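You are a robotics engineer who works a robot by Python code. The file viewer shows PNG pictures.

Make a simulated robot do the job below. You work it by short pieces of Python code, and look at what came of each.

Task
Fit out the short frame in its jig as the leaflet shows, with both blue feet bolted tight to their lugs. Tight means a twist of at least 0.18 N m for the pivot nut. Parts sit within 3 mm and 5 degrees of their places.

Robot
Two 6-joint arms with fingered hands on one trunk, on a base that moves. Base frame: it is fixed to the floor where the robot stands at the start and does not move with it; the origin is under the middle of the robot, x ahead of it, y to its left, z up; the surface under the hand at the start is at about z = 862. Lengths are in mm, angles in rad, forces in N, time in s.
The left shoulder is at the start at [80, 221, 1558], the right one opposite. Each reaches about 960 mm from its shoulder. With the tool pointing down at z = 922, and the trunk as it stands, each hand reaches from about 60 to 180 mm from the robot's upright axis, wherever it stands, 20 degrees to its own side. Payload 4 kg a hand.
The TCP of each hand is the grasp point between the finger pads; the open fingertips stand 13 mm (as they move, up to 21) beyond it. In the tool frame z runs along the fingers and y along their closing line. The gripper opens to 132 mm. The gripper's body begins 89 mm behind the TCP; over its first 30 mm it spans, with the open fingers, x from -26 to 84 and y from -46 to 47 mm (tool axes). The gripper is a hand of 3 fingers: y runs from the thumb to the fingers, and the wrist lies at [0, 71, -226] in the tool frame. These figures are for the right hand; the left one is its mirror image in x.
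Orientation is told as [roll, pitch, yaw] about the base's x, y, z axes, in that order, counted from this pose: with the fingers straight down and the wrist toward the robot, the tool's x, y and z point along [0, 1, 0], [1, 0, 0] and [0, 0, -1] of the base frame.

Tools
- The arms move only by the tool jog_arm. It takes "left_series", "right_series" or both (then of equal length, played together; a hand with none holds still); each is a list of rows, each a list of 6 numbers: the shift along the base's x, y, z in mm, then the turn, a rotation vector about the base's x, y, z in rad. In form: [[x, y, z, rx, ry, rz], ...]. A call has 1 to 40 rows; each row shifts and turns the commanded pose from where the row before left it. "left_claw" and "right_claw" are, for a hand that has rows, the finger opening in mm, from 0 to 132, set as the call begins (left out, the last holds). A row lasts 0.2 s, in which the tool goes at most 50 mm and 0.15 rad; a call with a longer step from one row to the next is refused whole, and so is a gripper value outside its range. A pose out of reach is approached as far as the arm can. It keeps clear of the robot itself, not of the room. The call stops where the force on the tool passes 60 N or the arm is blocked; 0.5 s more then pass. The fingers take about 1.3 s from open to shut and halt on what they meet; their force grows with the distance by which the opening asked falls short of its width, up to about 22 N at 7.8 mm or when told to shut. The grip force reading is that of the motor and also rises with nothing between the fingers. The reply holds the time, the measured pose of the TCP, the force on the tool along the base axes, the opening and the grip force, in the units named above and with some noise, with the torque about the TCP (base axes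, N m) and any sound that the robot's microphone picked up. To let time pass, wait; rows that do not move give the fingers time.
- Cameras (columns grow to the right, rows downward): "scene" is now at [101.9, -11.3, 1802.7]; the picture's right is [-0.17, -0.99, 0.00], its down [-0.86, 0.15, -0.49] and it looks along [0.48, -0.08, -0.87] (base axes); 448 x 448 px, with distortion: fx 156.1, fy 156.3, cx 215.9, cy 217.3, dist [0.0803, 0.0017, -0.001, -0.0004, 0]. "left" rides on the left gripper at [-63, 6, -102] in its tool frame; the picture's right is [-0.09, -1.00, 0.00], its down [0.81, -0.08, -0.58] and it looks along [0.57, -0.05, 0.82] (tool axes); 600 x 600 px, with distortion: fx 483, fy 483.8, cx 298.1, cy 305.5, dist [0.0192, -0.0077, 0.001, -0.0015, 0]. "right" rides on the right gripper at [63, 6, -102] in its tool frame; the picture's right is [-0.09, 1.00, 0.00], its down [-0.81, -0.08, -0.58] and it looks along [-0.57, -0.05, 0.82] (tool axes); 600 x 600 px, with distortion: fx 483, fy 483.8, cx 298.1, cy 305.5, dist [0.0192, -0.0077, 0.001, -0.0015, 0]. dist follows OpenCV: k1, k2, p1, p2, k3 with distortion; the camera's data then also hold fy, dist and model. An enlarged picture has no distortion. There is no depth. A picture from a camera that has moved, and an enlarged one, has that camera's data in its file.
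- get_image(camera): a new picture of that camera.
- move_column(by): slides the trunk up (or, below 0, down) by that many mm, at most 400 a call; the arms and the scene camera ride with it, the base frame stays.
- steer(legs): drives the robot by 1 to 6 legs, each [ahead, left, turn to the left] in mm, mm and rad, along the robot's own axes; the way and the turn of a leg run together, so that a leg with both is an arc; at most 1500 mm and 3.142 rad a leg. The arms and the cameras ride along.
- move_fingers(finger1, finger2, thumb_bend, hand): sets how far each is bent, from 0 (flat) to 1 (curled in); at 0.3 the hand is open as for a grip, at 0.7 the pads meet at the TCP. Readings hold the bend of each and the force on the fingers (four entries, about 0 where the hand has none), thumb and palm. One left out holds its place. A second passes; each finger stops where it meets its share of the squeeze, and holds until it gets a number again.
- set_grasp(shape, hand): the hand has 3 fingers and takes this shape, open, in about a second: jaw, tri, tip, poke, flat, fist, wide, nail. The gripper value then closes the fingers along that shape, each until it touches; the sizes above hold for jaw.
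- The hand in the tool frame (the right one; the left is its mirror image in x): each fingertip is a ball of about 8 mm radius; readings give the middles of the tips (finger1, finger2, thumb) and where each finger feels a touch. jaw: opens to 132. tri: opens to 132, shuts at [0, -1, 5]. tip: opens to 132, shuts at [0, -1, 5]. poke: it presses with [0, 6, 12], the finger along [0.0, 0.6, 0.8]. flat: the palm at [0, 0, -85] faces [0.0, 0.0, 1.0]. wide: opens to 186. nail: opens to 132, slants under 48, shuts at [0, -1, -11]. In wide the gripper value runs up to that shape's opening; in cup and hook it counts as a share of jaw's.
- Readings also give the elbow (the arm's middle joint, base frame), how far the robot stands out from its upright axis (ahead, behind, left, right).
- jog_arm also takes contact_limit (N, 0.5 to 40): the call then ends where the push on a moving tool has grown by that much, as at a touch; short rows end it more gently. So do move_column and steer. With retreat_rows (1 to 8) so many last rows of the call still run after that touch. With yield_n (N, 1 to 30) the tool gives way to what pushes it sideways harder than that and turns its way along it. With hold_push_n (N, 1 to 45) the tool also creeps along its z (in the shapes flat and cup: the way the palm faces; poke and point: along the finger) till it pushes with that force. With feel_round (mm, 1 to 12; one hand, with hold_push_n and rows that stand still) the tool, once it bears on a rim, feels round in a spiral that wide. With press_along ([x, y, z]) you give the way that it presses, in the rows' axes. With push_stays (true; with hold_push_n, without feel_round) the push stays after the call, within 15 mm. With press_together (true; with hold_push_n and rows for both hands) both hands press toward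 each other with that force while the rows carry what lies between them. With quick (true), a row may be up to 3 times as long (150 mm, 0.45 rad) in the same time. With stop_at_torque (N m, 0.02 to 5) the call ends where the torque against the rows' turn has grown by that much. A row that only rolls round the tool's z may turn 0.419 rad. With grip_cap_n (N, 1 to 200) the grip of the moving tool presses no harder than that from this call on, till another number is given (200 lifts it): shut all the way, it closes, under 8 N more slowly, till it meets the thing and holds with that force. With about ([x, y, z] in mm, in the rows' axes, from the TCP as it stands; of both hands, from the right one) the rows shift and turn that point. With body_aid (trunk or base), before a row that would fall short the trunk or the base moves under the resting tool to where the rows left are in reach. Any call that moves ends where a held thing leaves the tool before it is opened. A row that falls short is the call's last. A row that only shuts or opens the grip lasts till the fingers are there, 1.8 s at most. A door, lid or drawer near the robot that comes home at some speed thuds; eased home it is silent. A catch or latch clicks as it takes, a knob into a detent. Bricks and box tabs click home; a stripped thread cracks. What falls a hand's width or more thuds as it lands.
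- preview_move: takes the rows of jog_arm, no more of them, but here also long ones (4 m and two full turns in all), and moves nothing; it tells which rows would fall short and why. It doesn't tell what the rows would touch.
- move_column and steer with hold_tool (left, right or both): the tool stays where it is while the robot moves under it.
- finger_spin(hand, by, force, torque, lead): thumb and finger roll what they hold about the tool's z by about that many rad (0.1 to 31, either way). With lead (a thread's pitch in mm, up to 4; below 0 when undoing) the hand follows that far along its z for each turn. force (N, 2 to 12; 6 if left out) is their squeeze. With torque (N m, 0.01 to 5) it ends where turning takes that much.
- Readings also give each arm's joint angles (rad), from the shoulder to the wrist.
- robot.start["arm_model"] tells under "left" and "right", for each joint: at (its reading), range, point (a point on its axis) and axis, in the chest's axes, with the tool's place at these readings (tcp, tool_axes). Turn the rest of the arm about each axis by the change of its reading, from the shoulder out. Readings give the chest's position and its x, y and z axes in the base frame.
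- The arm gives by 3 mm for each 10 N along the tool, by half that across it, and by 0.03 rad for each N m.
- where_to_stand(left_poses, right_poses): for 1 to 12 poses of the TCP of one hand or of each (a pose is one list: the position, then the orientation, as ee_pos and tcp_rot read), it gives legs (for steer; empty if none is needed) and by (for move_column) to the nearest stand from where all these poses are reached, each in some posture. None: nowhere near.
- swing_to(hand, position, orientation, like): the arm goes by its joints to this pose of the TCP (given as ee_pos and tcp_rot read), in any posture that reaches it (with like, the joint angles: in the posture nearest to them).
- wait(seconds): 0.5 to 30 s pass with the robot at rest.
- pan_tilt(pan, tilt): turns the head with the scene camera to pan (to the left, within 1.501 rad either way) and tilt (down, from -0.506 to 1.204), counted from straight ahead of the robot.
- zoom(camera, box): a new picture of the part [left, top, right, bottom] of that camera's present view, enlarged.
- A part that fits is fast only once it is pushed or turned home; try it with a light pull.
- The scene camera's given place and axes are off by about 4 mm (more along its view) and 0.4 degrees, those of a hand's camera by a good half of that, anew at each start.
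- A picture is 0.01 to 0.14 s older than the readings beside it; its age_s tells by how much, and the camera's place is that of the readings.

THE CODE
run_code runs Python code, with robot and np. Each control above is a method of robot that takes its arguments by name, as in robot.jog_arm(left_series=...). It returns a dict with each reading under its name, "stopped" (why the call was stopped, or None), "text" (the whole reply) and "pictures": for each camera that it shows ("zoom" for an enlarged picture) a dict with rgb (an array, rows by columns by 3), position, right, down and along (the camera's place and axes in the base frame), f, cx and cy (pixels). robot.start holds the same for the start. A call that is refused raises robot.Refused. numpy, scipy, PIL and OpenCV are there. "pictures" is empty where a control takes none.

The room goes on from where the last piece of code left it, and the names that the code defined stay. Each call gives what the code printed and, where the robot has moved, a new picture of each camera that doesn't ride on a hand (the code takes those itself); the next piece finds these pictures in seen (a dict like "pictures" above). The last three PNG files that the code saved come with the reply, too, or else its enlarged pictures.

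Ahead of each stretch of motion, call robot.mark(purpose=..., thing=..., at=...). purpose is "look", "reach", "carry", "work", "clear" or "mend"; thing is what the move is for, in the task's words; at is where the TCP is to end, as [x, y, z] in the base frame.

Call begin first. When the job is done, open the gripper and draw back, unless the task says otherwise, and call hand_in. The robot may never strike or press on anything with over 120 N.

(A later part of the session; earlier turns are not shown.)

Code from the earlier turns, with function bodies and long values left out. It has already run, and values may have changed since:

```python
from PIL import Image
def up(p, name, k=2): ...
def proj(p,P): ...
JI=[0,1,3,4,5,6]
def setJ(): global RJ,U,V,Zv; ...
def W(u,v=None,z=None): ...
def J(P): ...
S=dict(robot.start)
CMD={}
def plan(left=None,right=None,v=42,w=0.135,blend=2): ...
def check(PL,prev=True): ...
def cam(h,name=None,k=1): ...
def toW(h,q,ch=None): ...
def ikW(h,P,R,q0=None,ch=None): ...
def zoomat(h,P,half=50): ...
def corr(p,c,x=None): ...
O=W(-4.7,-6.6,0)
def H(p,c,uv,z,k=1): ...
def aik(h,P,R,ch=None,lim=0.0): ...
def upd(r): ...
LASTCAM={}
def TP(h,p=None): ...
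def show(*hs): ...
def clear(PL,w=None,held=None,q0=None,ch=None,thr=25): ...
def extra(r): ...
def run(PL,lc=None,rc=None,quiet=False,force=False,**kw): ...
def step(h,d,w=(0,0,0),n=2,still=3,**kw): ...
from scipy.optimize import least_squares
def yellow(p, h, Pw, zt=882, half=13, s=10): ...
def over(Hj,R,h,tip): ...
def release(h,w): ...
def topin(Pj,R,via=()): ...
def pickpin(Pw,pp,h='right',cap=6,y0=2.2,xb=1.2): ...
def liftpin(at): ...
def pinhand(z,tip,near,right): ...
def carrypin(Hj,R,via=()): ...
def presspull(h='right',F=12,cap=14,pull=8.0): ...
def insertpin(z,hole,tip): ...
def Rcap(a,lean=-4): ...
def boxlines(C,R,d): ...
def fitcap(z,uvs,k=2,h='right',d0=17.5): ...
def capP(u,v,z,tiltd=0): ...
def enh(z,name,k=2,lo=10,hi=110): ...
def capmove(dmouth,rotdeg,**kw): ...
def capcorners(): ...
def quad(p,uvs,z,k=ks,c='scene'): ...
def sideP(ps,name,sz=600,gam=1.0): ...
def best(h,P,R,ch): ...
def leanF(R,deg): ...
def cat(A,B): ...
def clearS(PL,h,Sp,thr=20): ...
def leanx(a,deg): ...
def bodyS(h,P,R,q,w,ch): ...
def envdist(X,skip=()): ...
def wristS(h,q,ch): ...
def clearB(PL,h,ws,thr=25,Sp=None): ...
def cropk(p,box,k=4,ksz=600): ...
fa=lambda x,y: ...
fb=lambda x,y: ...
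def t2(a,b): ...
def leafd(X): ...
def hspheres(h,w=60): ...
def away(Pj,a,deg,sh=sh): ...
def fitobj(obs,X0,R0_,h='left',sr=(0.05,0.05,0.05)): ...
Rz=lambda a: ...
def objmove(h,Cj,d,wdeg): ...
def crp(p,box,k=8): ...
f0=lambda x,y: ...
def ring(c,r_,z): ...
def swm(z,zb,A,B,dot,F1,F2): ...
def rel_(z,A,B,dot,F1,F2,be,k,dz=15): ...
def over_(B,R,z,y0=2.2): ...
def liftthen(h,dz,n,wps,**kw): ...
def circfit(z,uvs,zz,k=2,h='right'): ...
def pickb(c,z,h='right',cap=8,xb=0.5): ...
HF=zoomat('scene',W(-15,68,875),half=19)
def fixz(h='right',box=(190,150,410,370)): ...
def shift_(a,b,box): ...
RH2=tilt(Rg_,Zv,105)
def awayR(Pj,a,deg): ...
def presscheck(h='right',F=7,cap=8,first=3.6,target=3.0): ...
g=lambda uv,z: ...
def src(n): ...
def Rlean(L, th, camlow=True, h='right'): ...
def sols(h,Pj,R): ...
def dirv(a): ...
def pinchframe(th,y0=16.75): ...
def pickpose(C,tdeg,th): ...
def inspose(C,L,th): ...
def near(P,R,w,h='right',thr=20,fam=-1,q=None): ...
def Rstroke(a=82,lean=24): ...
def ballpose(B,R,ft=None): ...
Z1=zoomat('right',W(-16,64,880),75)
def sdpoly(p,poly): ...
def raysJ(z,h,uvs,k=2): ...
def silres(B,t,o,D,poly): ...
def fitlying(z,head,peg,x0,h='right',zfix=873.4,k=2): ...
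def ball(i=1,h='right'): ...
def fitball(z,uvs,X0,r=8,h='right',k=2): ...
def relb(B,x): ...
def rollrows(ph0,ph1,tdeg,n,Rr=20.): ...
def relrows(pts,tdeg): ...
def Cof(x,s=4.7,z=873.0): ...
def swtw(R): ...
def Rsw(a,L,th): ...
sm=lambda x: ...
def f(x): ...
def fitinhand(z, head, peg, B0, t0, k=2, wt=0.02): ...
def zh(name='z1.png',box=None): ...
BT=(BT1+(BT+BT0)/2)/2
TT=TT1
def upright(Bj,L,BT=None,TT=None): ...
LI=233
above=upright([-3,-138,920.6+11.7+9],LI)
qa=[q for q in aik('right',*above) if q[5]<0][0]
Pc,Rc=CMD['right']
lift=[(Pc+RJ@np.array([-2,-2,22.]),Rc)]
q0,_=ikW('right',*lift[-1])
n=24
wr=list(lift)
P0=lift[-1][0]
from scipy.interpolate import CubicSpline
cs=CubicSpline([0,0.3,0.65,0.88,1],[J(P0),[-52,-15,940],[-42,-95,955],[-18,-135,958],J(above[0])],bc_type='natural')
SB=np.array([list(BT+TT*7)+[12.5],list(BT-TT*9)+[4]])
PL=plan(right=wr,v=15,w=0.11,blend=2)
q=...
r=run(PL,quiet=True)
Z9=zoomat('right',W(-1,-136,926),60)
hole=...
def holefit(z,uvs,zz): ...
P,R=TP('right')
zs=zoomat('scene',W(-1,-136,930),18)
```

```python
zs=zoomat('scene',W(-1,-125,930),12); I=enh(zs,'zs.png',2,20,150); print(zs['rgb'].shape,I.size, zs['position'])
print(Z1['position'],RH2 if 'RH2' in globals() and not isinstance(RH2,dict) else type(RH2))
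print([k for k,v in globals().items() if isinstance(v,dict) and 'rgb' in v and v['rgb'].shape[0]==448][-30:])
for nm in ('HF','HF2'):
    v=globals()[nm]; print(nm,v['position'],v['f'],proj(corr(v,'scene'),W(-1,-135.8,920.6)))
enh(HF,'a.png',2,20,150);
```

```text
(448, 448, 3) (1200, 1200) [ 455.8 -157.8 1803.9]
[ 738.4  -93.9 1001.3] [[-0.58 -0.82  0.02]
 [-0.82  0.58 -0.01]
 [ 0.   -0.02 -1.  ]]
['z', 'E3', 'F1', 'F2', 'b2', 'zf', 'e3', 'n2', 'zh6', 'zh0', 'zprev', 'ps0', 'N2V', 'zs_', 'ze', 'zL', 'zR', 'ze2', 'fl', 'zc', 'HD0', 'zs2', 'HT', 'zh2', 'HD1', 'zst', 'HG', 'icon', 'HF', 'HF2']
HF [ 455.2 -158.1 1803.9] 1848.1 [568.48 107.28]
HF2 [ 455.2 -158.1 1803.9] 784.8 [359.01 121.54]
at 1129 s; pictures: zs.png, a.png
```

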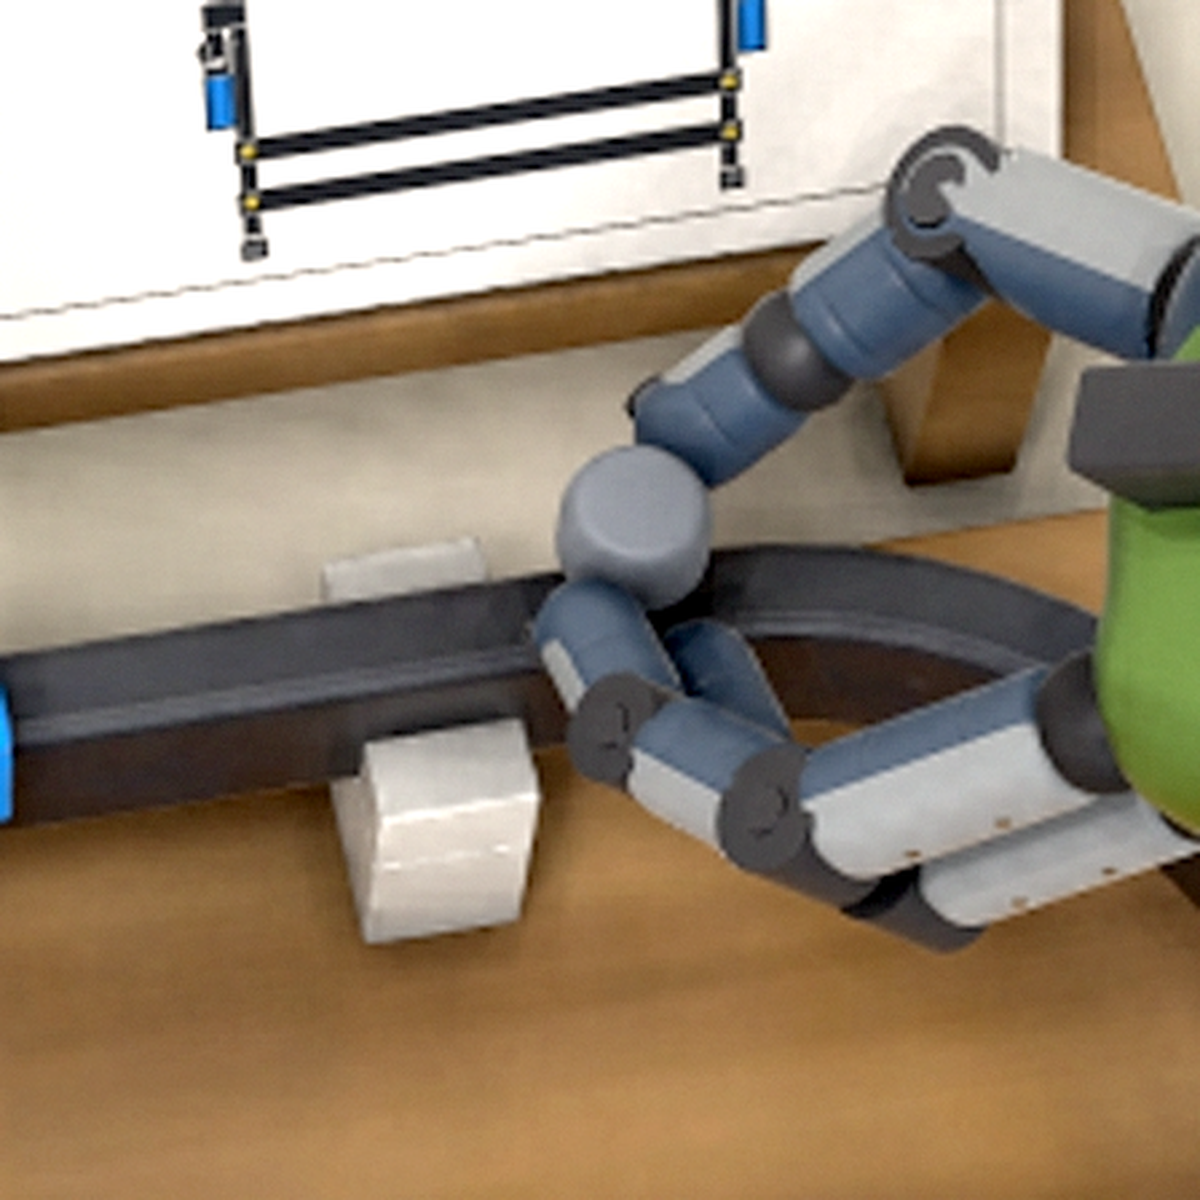

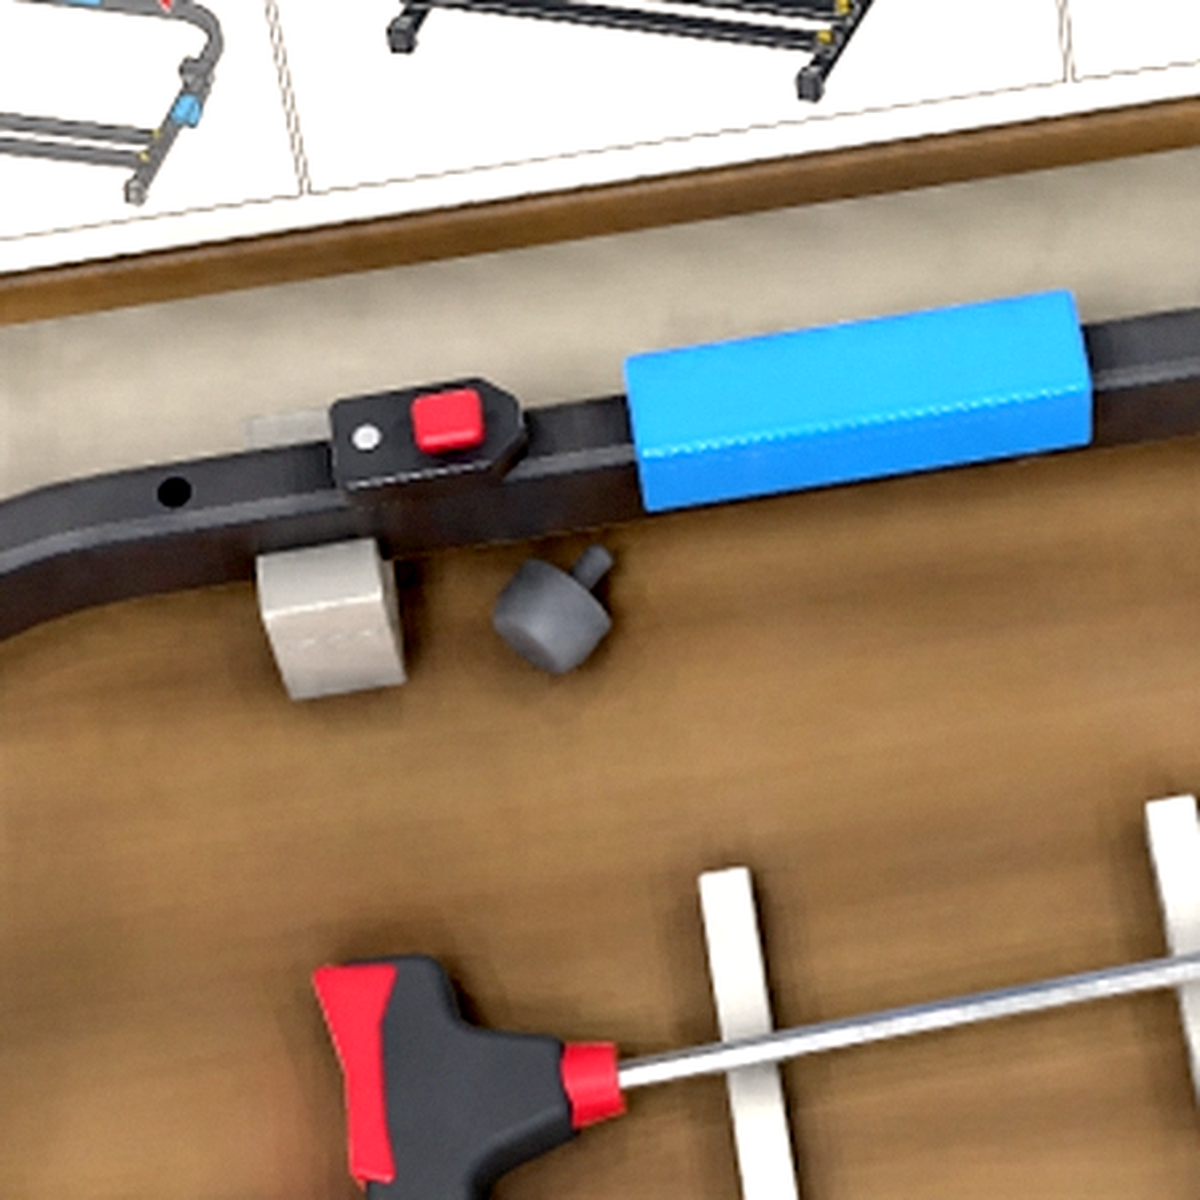

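```python
import cv2
for nm in ('HD0','HD1','HG','HT','zst','zs2','zh2','HF2'):
    v=globals()[nm]; print(nm,v['position'],round(v['f']),proj(corr(v,'scene'),W(-1,-135.8,920.6)).round(0))
def ortho(z,zz,u0=-45,u1=25,v0=-185,v1=-85,k=8):
    uu,vv=np.meshgrid(np.arange(u1,u0,-1/k),np.arange(v1,v0,-1/k),indexing='ij'); Pw=O+np.stack([uu,vv,np.full_like(uu,zz)],-1)@RJ.T
    m=proj(corr(z,'scene'),Pw).astype('float32'); return cv2.remap(z['rgb'].astype('uint8'),m[...,0],m[...,1],cv2.INTER_CUBIC)
def tone(a): return (np.clip((a.astype(float)-10)/140,0,1)**0.7*255).astype('uint8')
best=max([n for n in ('HD0','HD1','HG','HT','HF2') if (abs(proj(corr(globals()[n],'scene'),W(-1,-135.8,920.6))-224)<210).all()],key=lambda n:globals()[n]['f']); print(best)
A=tone(ortho(globals()[best],920.6)); B=tone(ortho(zs,920.6)); C=tone(ortho(zs,920.6+13.65+20.3))
Image.fromarray(np.vstack([A,B])).save('a.png'); Image.fromarray(C).save('b.png')
```

```text
HD0 [ 180.5 -166.5 1803.9] 156 [228. 189.]
HD1 [ 456.9 -159.7 1803.9] 156 [230. 223.]
HG [ 455.4 -158.6 1804. ] 1594 [470. 184.]
HT [ 457.3 -161.5 1803.8] 1871 [1026.  780.]
zst [ 456.9 -159.7 1803.9] 719 [-225.  150.]
zs2 [ 457.2 -158.2 1803.8] 1407 [787. 324.]
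zh2 [ 457.  -159.7 1803.9] 1840 [378. 203.]
HF2 [ 455.2 -158.1 1803.9] 785 [359. 122.]
HF2
at 1129 s; pictures: a.png, b.png
```

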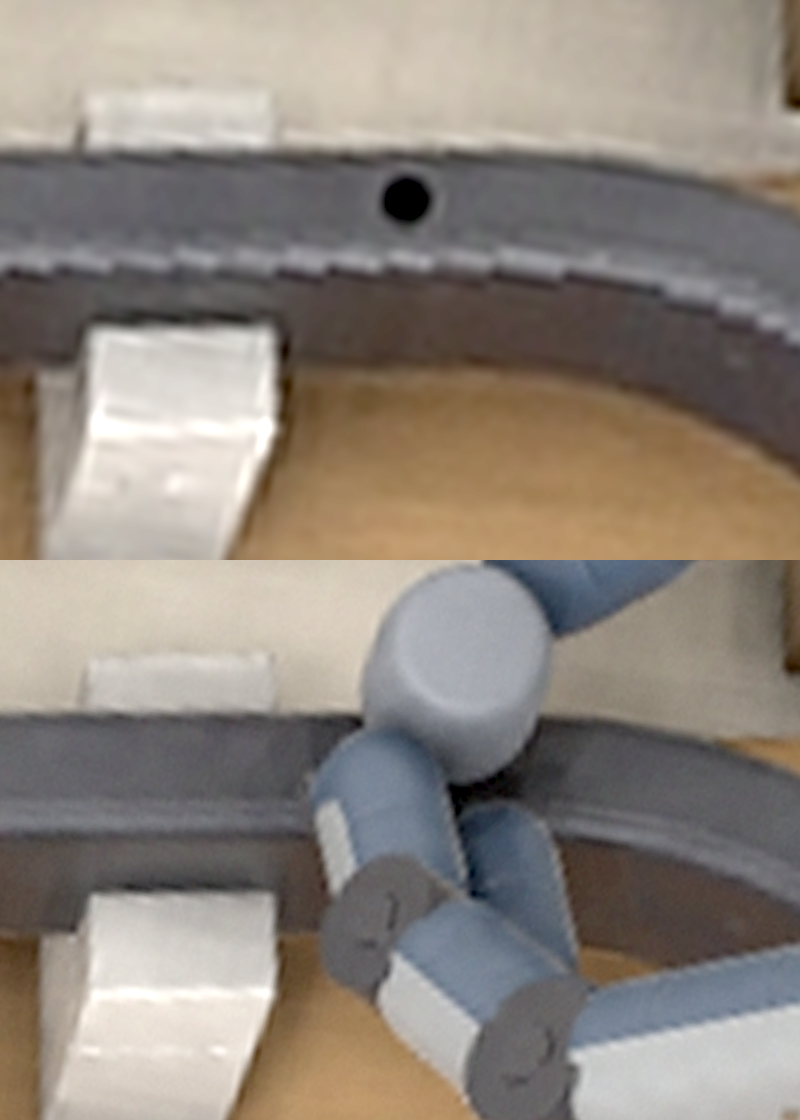

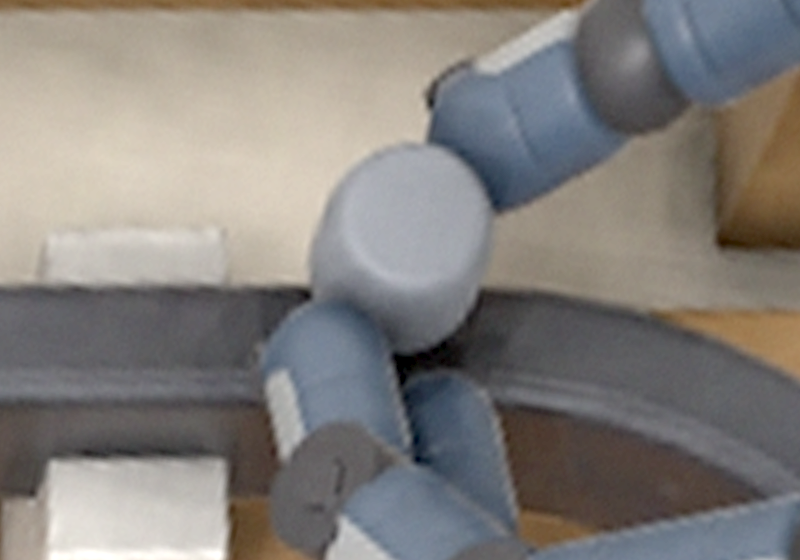

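```python
r=step('right',[0.95,1.35,-6.0],n=3,still=2); LASTCAM['right']=cam('right'); show('right')
P,R=TP('right'); print('tip',J(P+R@(BT-11.7*TT)))
uv=proj(LASTCAM['right'],P+R@(BT-10*TT)); BOXP=[int(round(uv[0]-50)),int(round(uv[1]-50))]; BOXP+=[BOXP[0]+100,BOXP[1]+100]
def zp(name='z2.png'):
    z=robot.zoom(camera='right',box=BOXP)['pictures']['zoom']; z['cam']='right'; enh(z,name,2,3,90); return z
Z10=zp()
```

```text
left meanF [ 0.24 -0.36 -0.02] fingers [0.0, 0.0, 0.1, 0.0, 0.0, 0.0] T [0.   0.   0.03]
right meanF [-0.29  0.24 -0.09] fingers [0.1, 1.7, 0.0, 0.0, 1.7, 0.1] T [ 0.01 -0.01 -0.04]
  t 1129.9 None
right J [  -5.04 -143.14  938.84] err [-0.41  0.63  0.15] rot err [ 0.02 -0.15 -0.07] F [ 0.31 -0.56 -0.3 ] T [ 0.01 -0.01 -0.04] w 18.5 g 3.3 [0.1, 1.7, 0.0, 0.0, 1.7, 0.1] q [ 0.29 -0.2   1.55  1.21 -0.53  2.62]
 t 1129.9 stopped: None
tip [  -2.12 -135.25  924.  ]
at 1130 s; pictures: scene, z2.png
```

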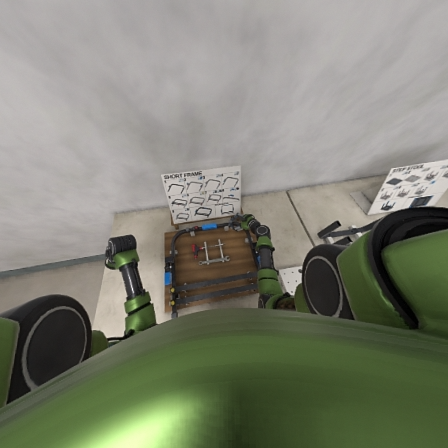

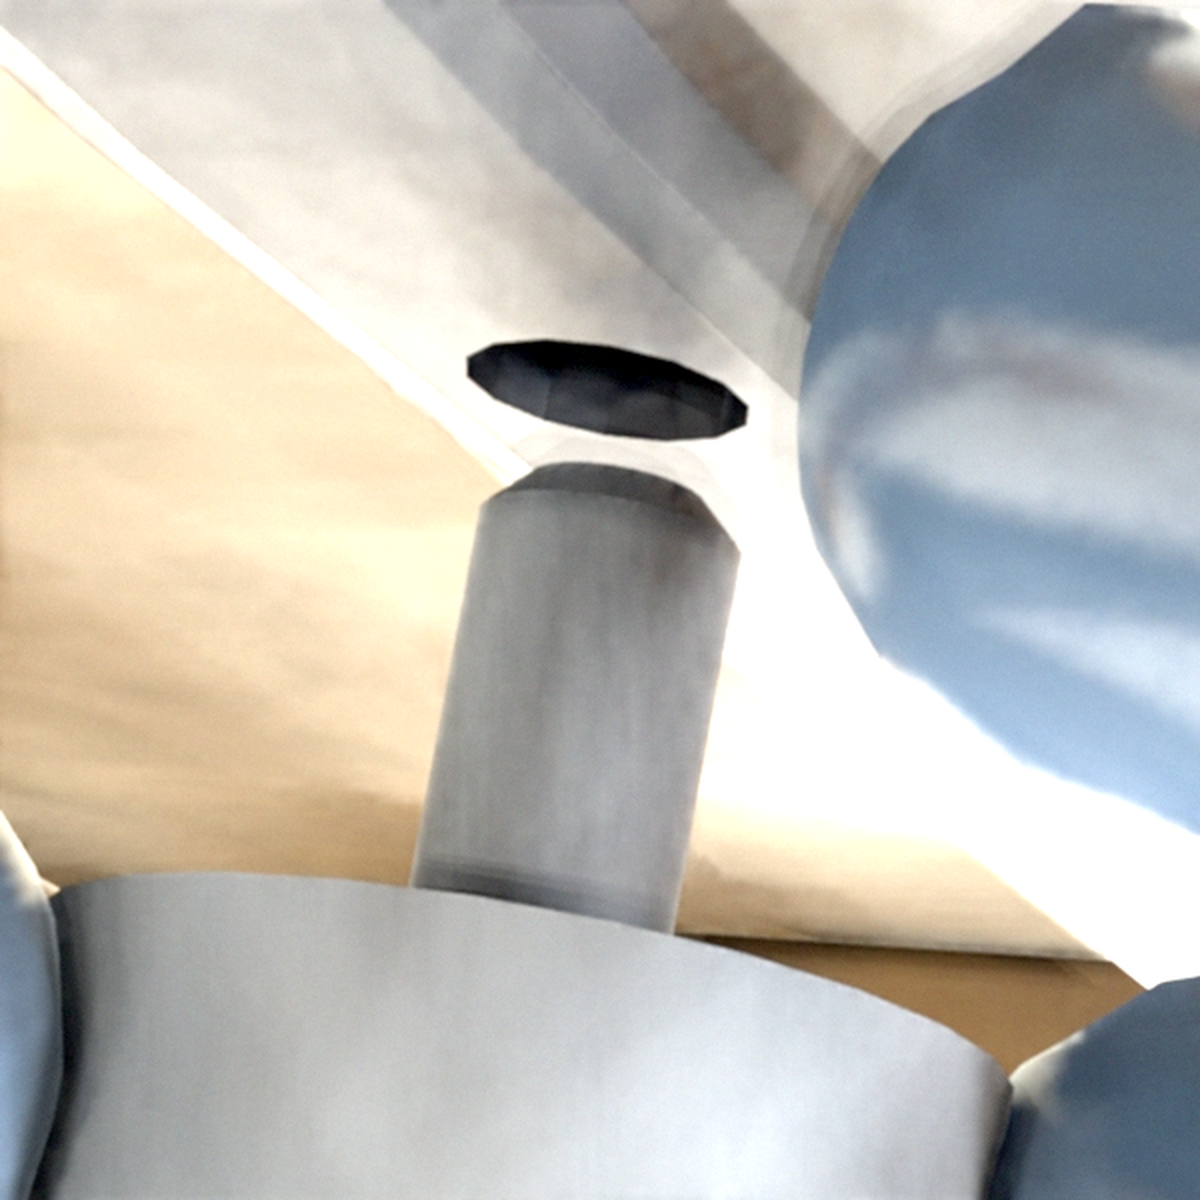

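```python
hole2=[(467,365),(490,346),(535,339),(590,342),(660,358),(720,383),(747,412),(725,435),(670,441),(610,435),(545,418),(492,394)]
def holeintool(z,uvs,rad=None):
    # hole centre relative to the peg tip (jig axes) for a range of gaps
    pp=cam('right'); P,R=TP('right',pp); tip=J(P+R@(BT-11.7*TT)); print('tip',tip)
    for g in (1.0,1.5,2.0,2.5,3.0,3.5):
        c,e=holefit(z,uvs,tip[2]-g); print(g,(c[:2]-tip[:2]).round(2),c[2],e)
holeintool(Z10,hole2)
pp=cam('right'); P,R=TP('right',pp); q_=corr(Z10,'right')
for ax in (-11.7,-10.9,0):
    print(ax,((proj(q_,P+R@(BT+ax*TT))+0.5)*2-0.5).round(0))
zs=zoomat('scene',W(-1,-125,930),12); tipz=J(P+R@(BT-11.7*TT))[2]
C=tone(ortho(zs,920.6+2.3+11.7+13.65)); B=tone(ortho(zs,920.6)); Image.fromarray(np.vstack([B,C])).save('b.png')
```

```text
tip [  -2.12 -135.25  924.  ]
1.0 [-1.63 -4.44] 3.03 0.06
1.5 [-0.9  -3.06] 3.07 0.06
2.0 [-0.16 -1.68] 3.11 0.07
2.5 [ 0.57 -0.3 ] 3.15 0.07
3.0 [1.3  1.08] 3.19 0.07
3.5 [2.03 2.46] 3.23 0.07
-11.7 [617. 504.]
-10.9 [610. 538.]
0 [ 523. 1014.]
at 1130 s; pictures: b.png
```

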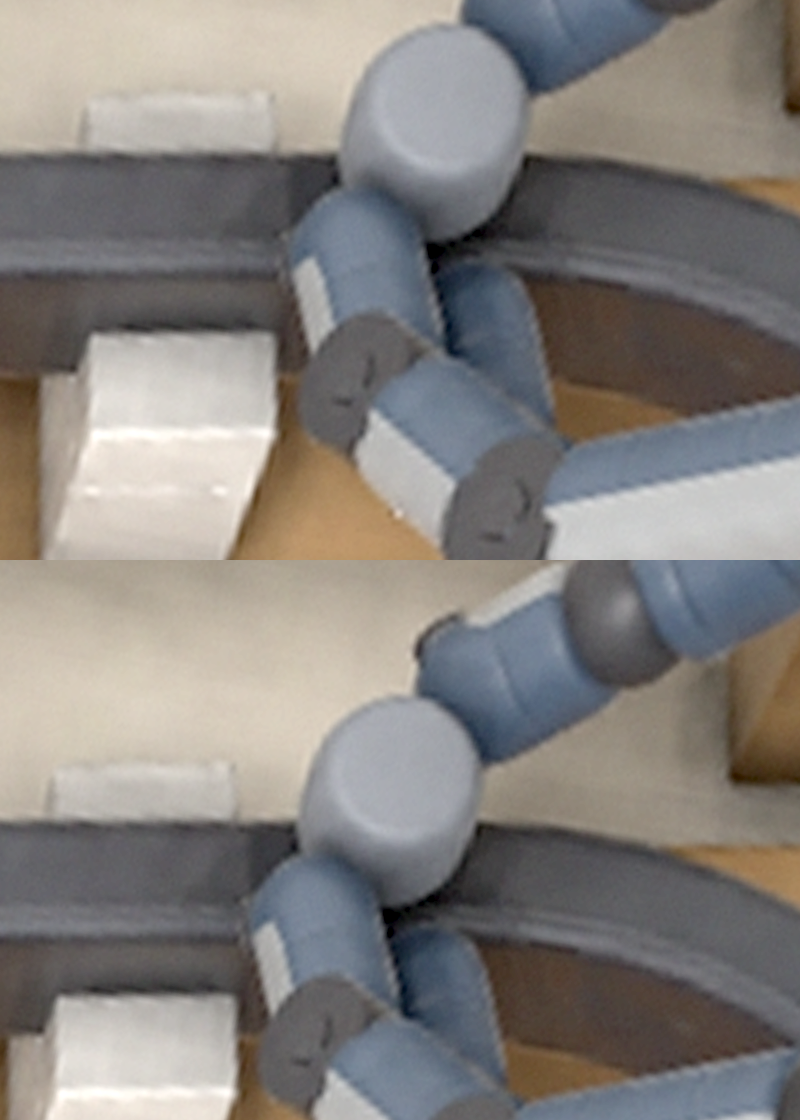

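```python
d1=RJ@np.array([0.55,-0.45,-1.2]); d2=np.array([0,0,-1.15])
rows=[list(d1)+[0,0,0],list(d2)+[0,0,0],list(d2)+[0,0,0],[0]*6,[0]*6]
r=upd(robot.jog_arm(right_series=rows)); CMD['right']=(CMD['right'][0]+np.sum(rows,0)[:3],CMD['right'][1]); LASTCAM['right']=cam('right'); show('right'); print(r['right_mean force']); extra(r)
P,R=TP('right'); print('tip',J(P+R@(BT-11.7*TT)))
Z11=zp()
```

```text
right J [  -3.96 -144.23  936.3 ] err [ 0.12 -0.01  1.12] rot err [ 0.09  0.01 -0.08] F [ 0.71 -1.14  0.5 ] T [0.02 0.01 0.  ] w 18.5 g 3.5 [0.0, 1.7, 0.0, 0.0, 1.7, 0.1] q [ 0.29 -0.19  1.54  1.23 -0.53  2.6 ]
 t 1131.0 stopped: None
[-0.04, 0.05, -0.57]
   > left_mean force: [0.01, -0.4, 0.49]
   > right_mean force: [-0.04, 0.05, -0.57]
tip [  -1.09 -136.33  921.47]
at 1131 s; pictures: scene, z2.png
```

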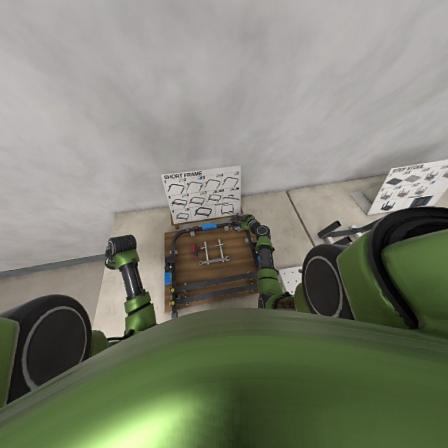

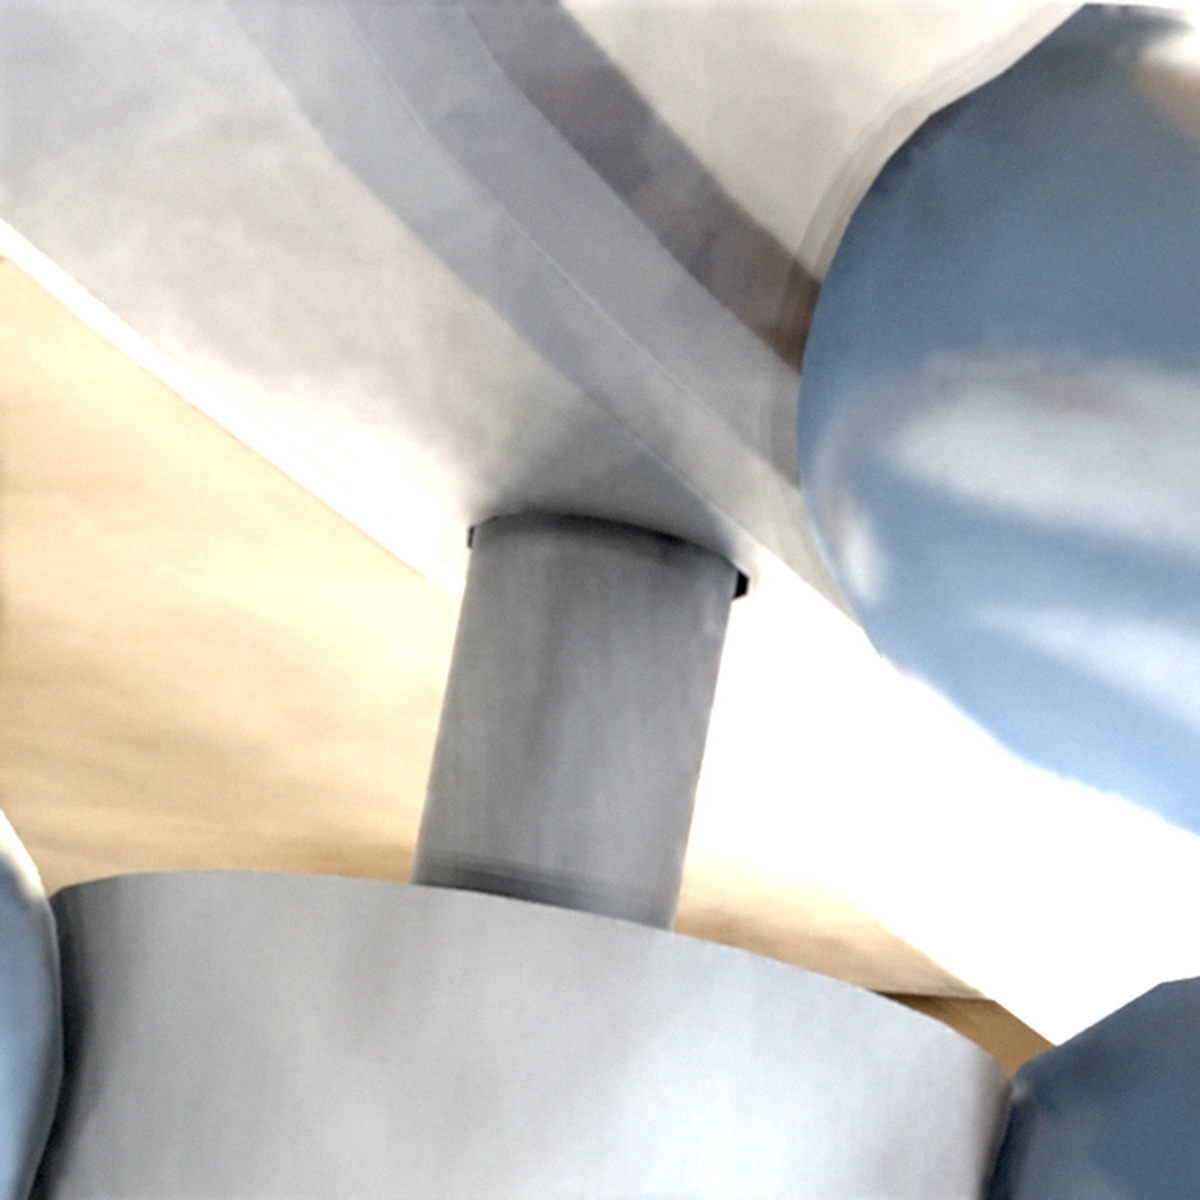

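```python
r=step('right',[0,0,-7.0],n=5,still=2,contact_limit=3.5); LASTCAM['right']=cam('right'); show('right'); extra(r); print(S['right_touch'])
P,R=TP('right'); print('tip',J(P+R@(BT-11.7*TT)))
Z12=zh()
```

```text
left meanF [-0.02  0.32 -0.23] fingers [0.0, 0.0, 0.0, 0.0, 0.0, 0.1] T [0.01 0.02 0.06]
right meanF [ 0.3   0.49 -0.05] fingers [0.0, 1.8, 0.1, 0.1, 1.6, 0.1] T [-0.02 -0.06  0.01]
  t 1132.6 None
right J [  -5.21 -144.41  928.28] err [-1.13 -0.19  0.1 ] rot err [0.05 0.06 0.11] F [0.64 0.19 0.8 ] T [-0.02 -0.06  0.01] w 18.5 g 2.7 [0.0, 1.8, 0.1, 0.1, 1.6, 0.1] q [ 0.29 -0.18  1.51  1.26 -0.53  2.56]
 t 1132.6 stopped: None
   > left_mean force: [-0.08, 0.31, -0.23]
   > right_mean force: [0.21, 0.53, -0.05]
[None, [-9.8, 10.1, 5.4], [-3.0, -10.6, 3.2]]
tip [  -2.37 -136.51  913.44]
at 1133 s; pictures: scene, z1.png
```

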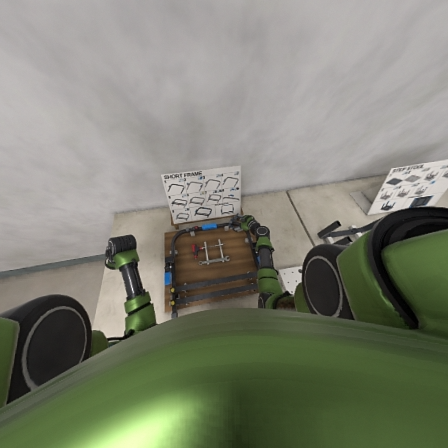

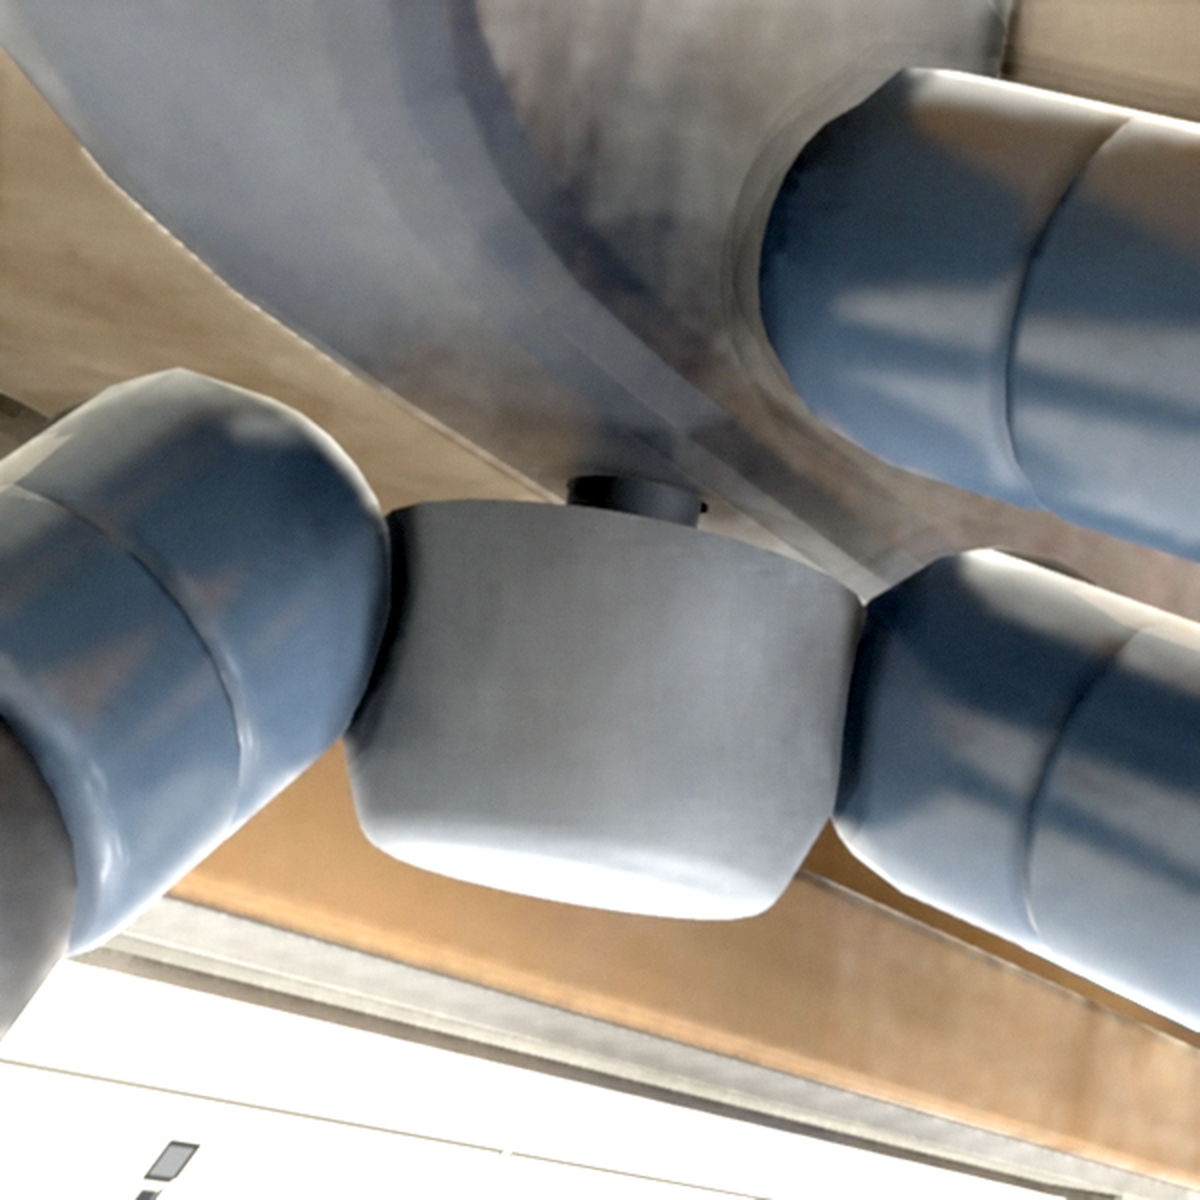

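```python
robot.mark(purpose='work',thing='second bumper',at=list(CMD['right'][0]+[0,0,-4.5]))
r=step('right',[0.3,0,-4.6],n=4,still=3,contact_limit=4.5); LASTCAM['right']=cam('right'); show('right'); extra(r); print(S['right_touch'])
P,R=TP('right'); print('base',J(P+R@BT))
Z13=zh()
```

```text
left meanF [-0.11 -0.14 -0.02] fingers [0.0, 0.1, 0.0, 0.1, 0.0, 0.0] T [-0.02 -0.01  0.  ]
right meanF [0.11 1.24 2.62] fingers [1.1, 4.2, 0.1, 0.0, 4.6, 0.0] T [0.03 0.01 0.02]
  t 1134.6 None
right J [  -4.68 -144.65  924.98] err [-0.9  -0.43  1.39] rot err [ 0.12 -0.02 -0.  ] F [0.26 1.48 3.2 ] T [0.03 0.01 0.02] w 17.9 g 5.6 [1.1, 4.2, 0.1, 0.0, 4.6, 0.0] q [ 0.29 -0.18  1.49  1.29 -0.52  2.53]
 t 1134.6 stopped: None
   > left_mean force: [-0.08, -0.16, -0.02]
   > right_mean force: [-0.11, 1.24, 2.62]
[[11.0, 7.2, 7.4], [-10.7, 10.4, 4.7], [-0.9, -9.9, 4.3]]
base [  -1.81 -136.76  921.85]
at 1135 s; pictures: scene, z1.png
```

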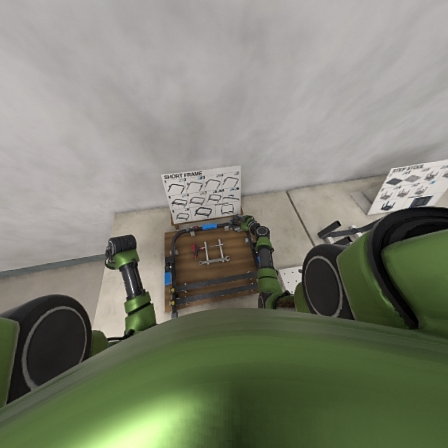

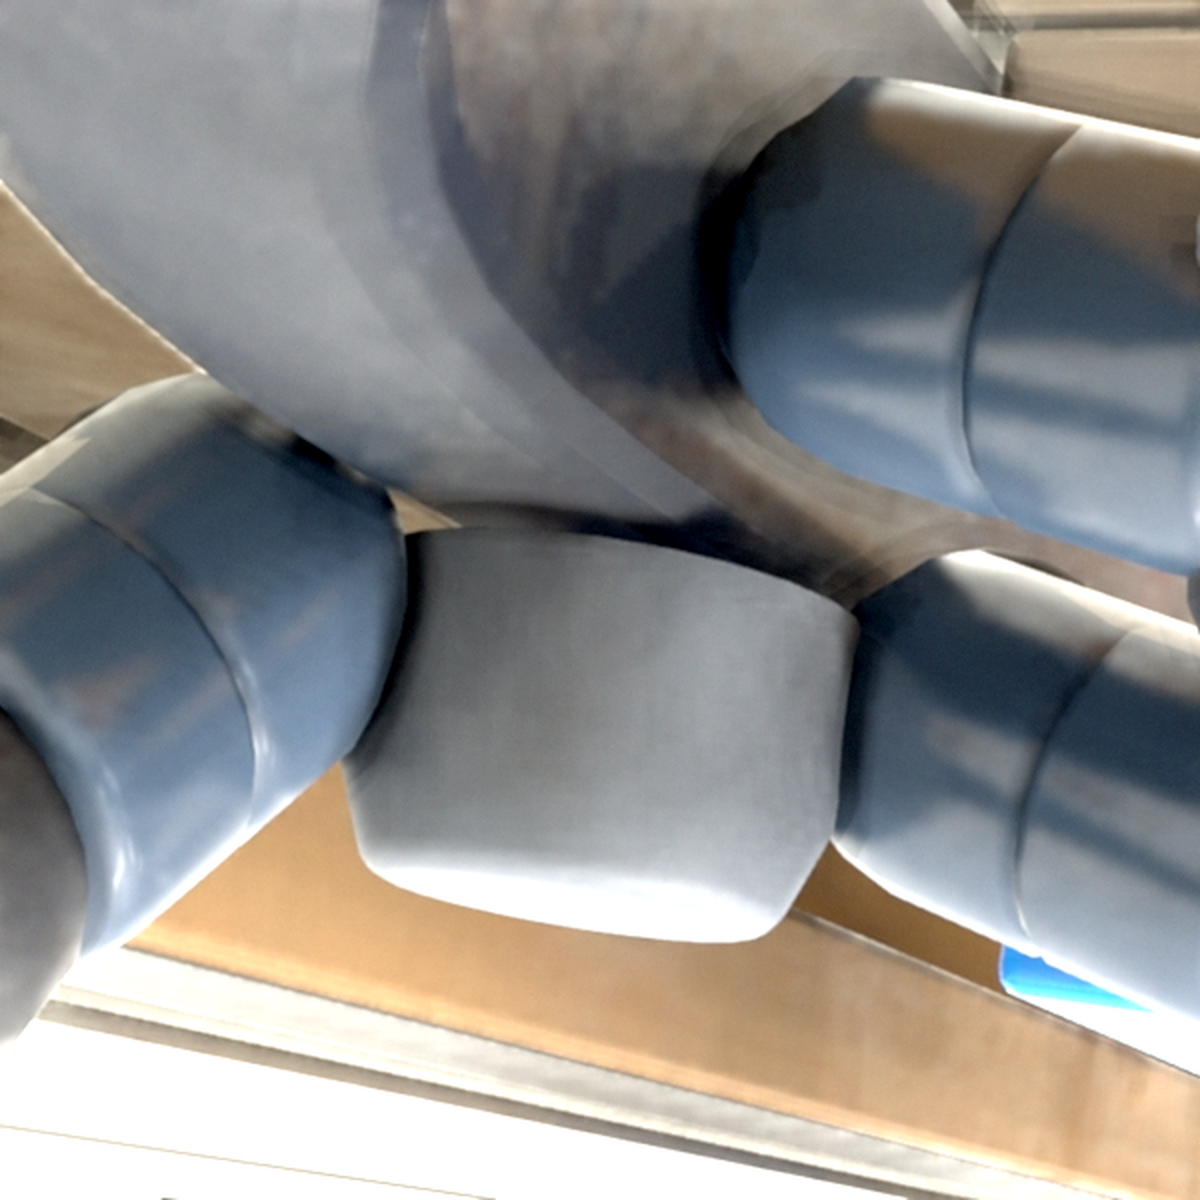

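```python
r=step('right',[0,0,-1.6],n=2,still=3); LASTCAM['right']=cam('right'); show('right'); extra(r); print(S['right_touch'])
P,R=TP('right'); print('base',J(P+R@BT))
Z14=zh()
```

```text
left meanF [-0.14  0.13 -0.22] fingers [0.0, 0.1, 0.0, 0.0, 0.0, 0.0] T [-0.02  0.03  0.03]
right meanF [-1.31  0.93  4.39] fingers [1.6, 4.6, 0.0, 0.0, 5.2, 0.1] T [0.05 0.01 0.05]
  t 1135.7 None
right J [  -4.54 -144.57  924.63] err [-0.76 -0.35  2.65] rot err [ 0.14 -0.03 -0.02] F [-0.14  0.94  3.6 ] T [0.05 0.01 0.05] w 17.8 g 5.7 [1.6, 4.6, 0.0, 0.0, 5.2, 0.1] q [ 0.29 -0.18  1.49  1.29 -0.52  2.53]
 t 1135.7 stopped: None
   > left_mean force: [-0.16, 0.1, -0.22]
   > right_mean force: [-1.45, 0.69, 4.39]
[[10.9, 8.1, 7.4], [-9.4, 10.0, 5.9], [-0.9, -9.3, 4.3]]
base [  -1.67 -136.68  921.5 ]
at 1136 s; pictures: scene, z1.png
```

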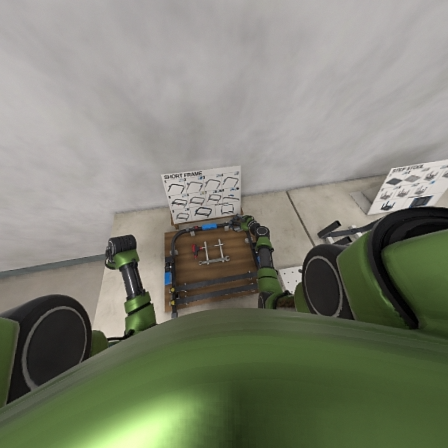

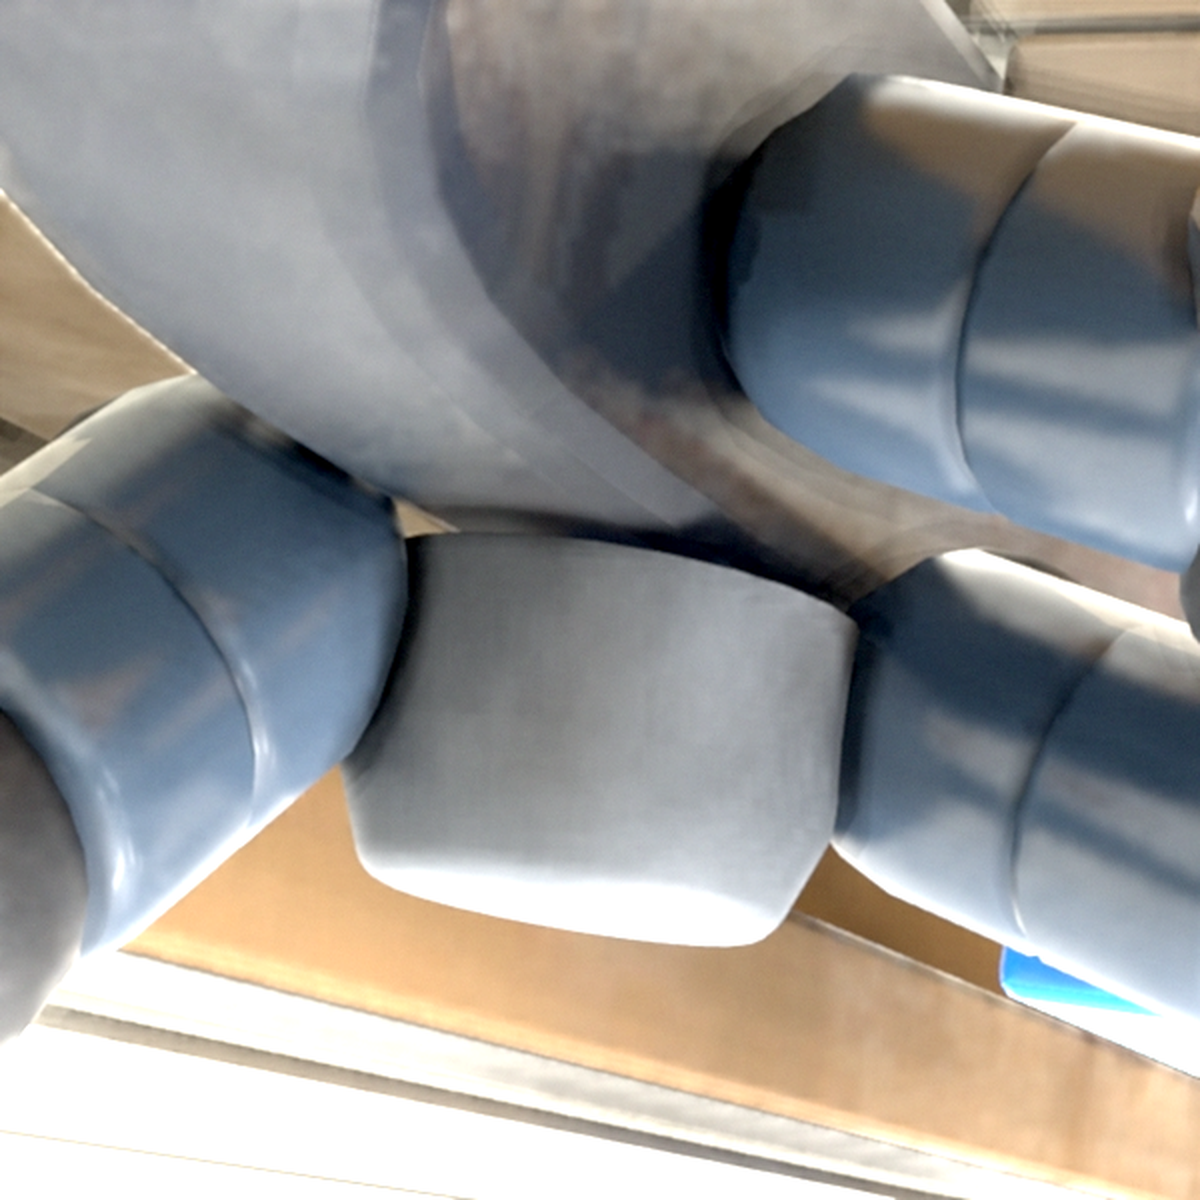

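```python
r=step('right',[0.3,-0.3,-2.0],n=2,still=3); LASTCAM['right']=cam('right'); show('right'); extra(r); print(S['right_touch'])
P,R=TP('right'); print('base',J(P+R@BT))
Z15=zh()
```

```text
left meanF [-0.22 -0.28  0.23] fingers [0.1, 0.0, 0.0, 0.0, 0.0, 0.1] T [-0.01  0.01 -0.03]
right meanF [-1.84  1.88  7.3 ] fingers [1.8, 5.5, 0.0, 0.1, 5.9, 0.0] T [-0.03 -0.02  0.06]
  t 1136.8 None
   > heard: snap
right J [  -4.91 -145.08  924.1 ] err [-1.43 -0.56  4.11] rot err [ 0.17 -0.13  0.15] F [-1.96  1.56  7.1 ] T [-0.03 -0.02  0.06] w 17.8 g 5.7 [1.8, 5.5, 0.0, 0.1, 5.9, 0.0] q [ 0.29 -0.17  1.48  1.3  -0.52  2.52]
 t 1136.8 stopped: None
   > left_mean force: [-0.17, -0.31, 0.23]
   > right_mean force: [-2.14, 1.53, 7.3]
   > heard: snap
[[10.5, 8.0, 7.3], [-10.6, 9.6, 5.6], [2.7, -11.8, 4.2]]
base [  -2.06 -137.19  920.98]
at 1137 s; pictures: scene, z1.png
```

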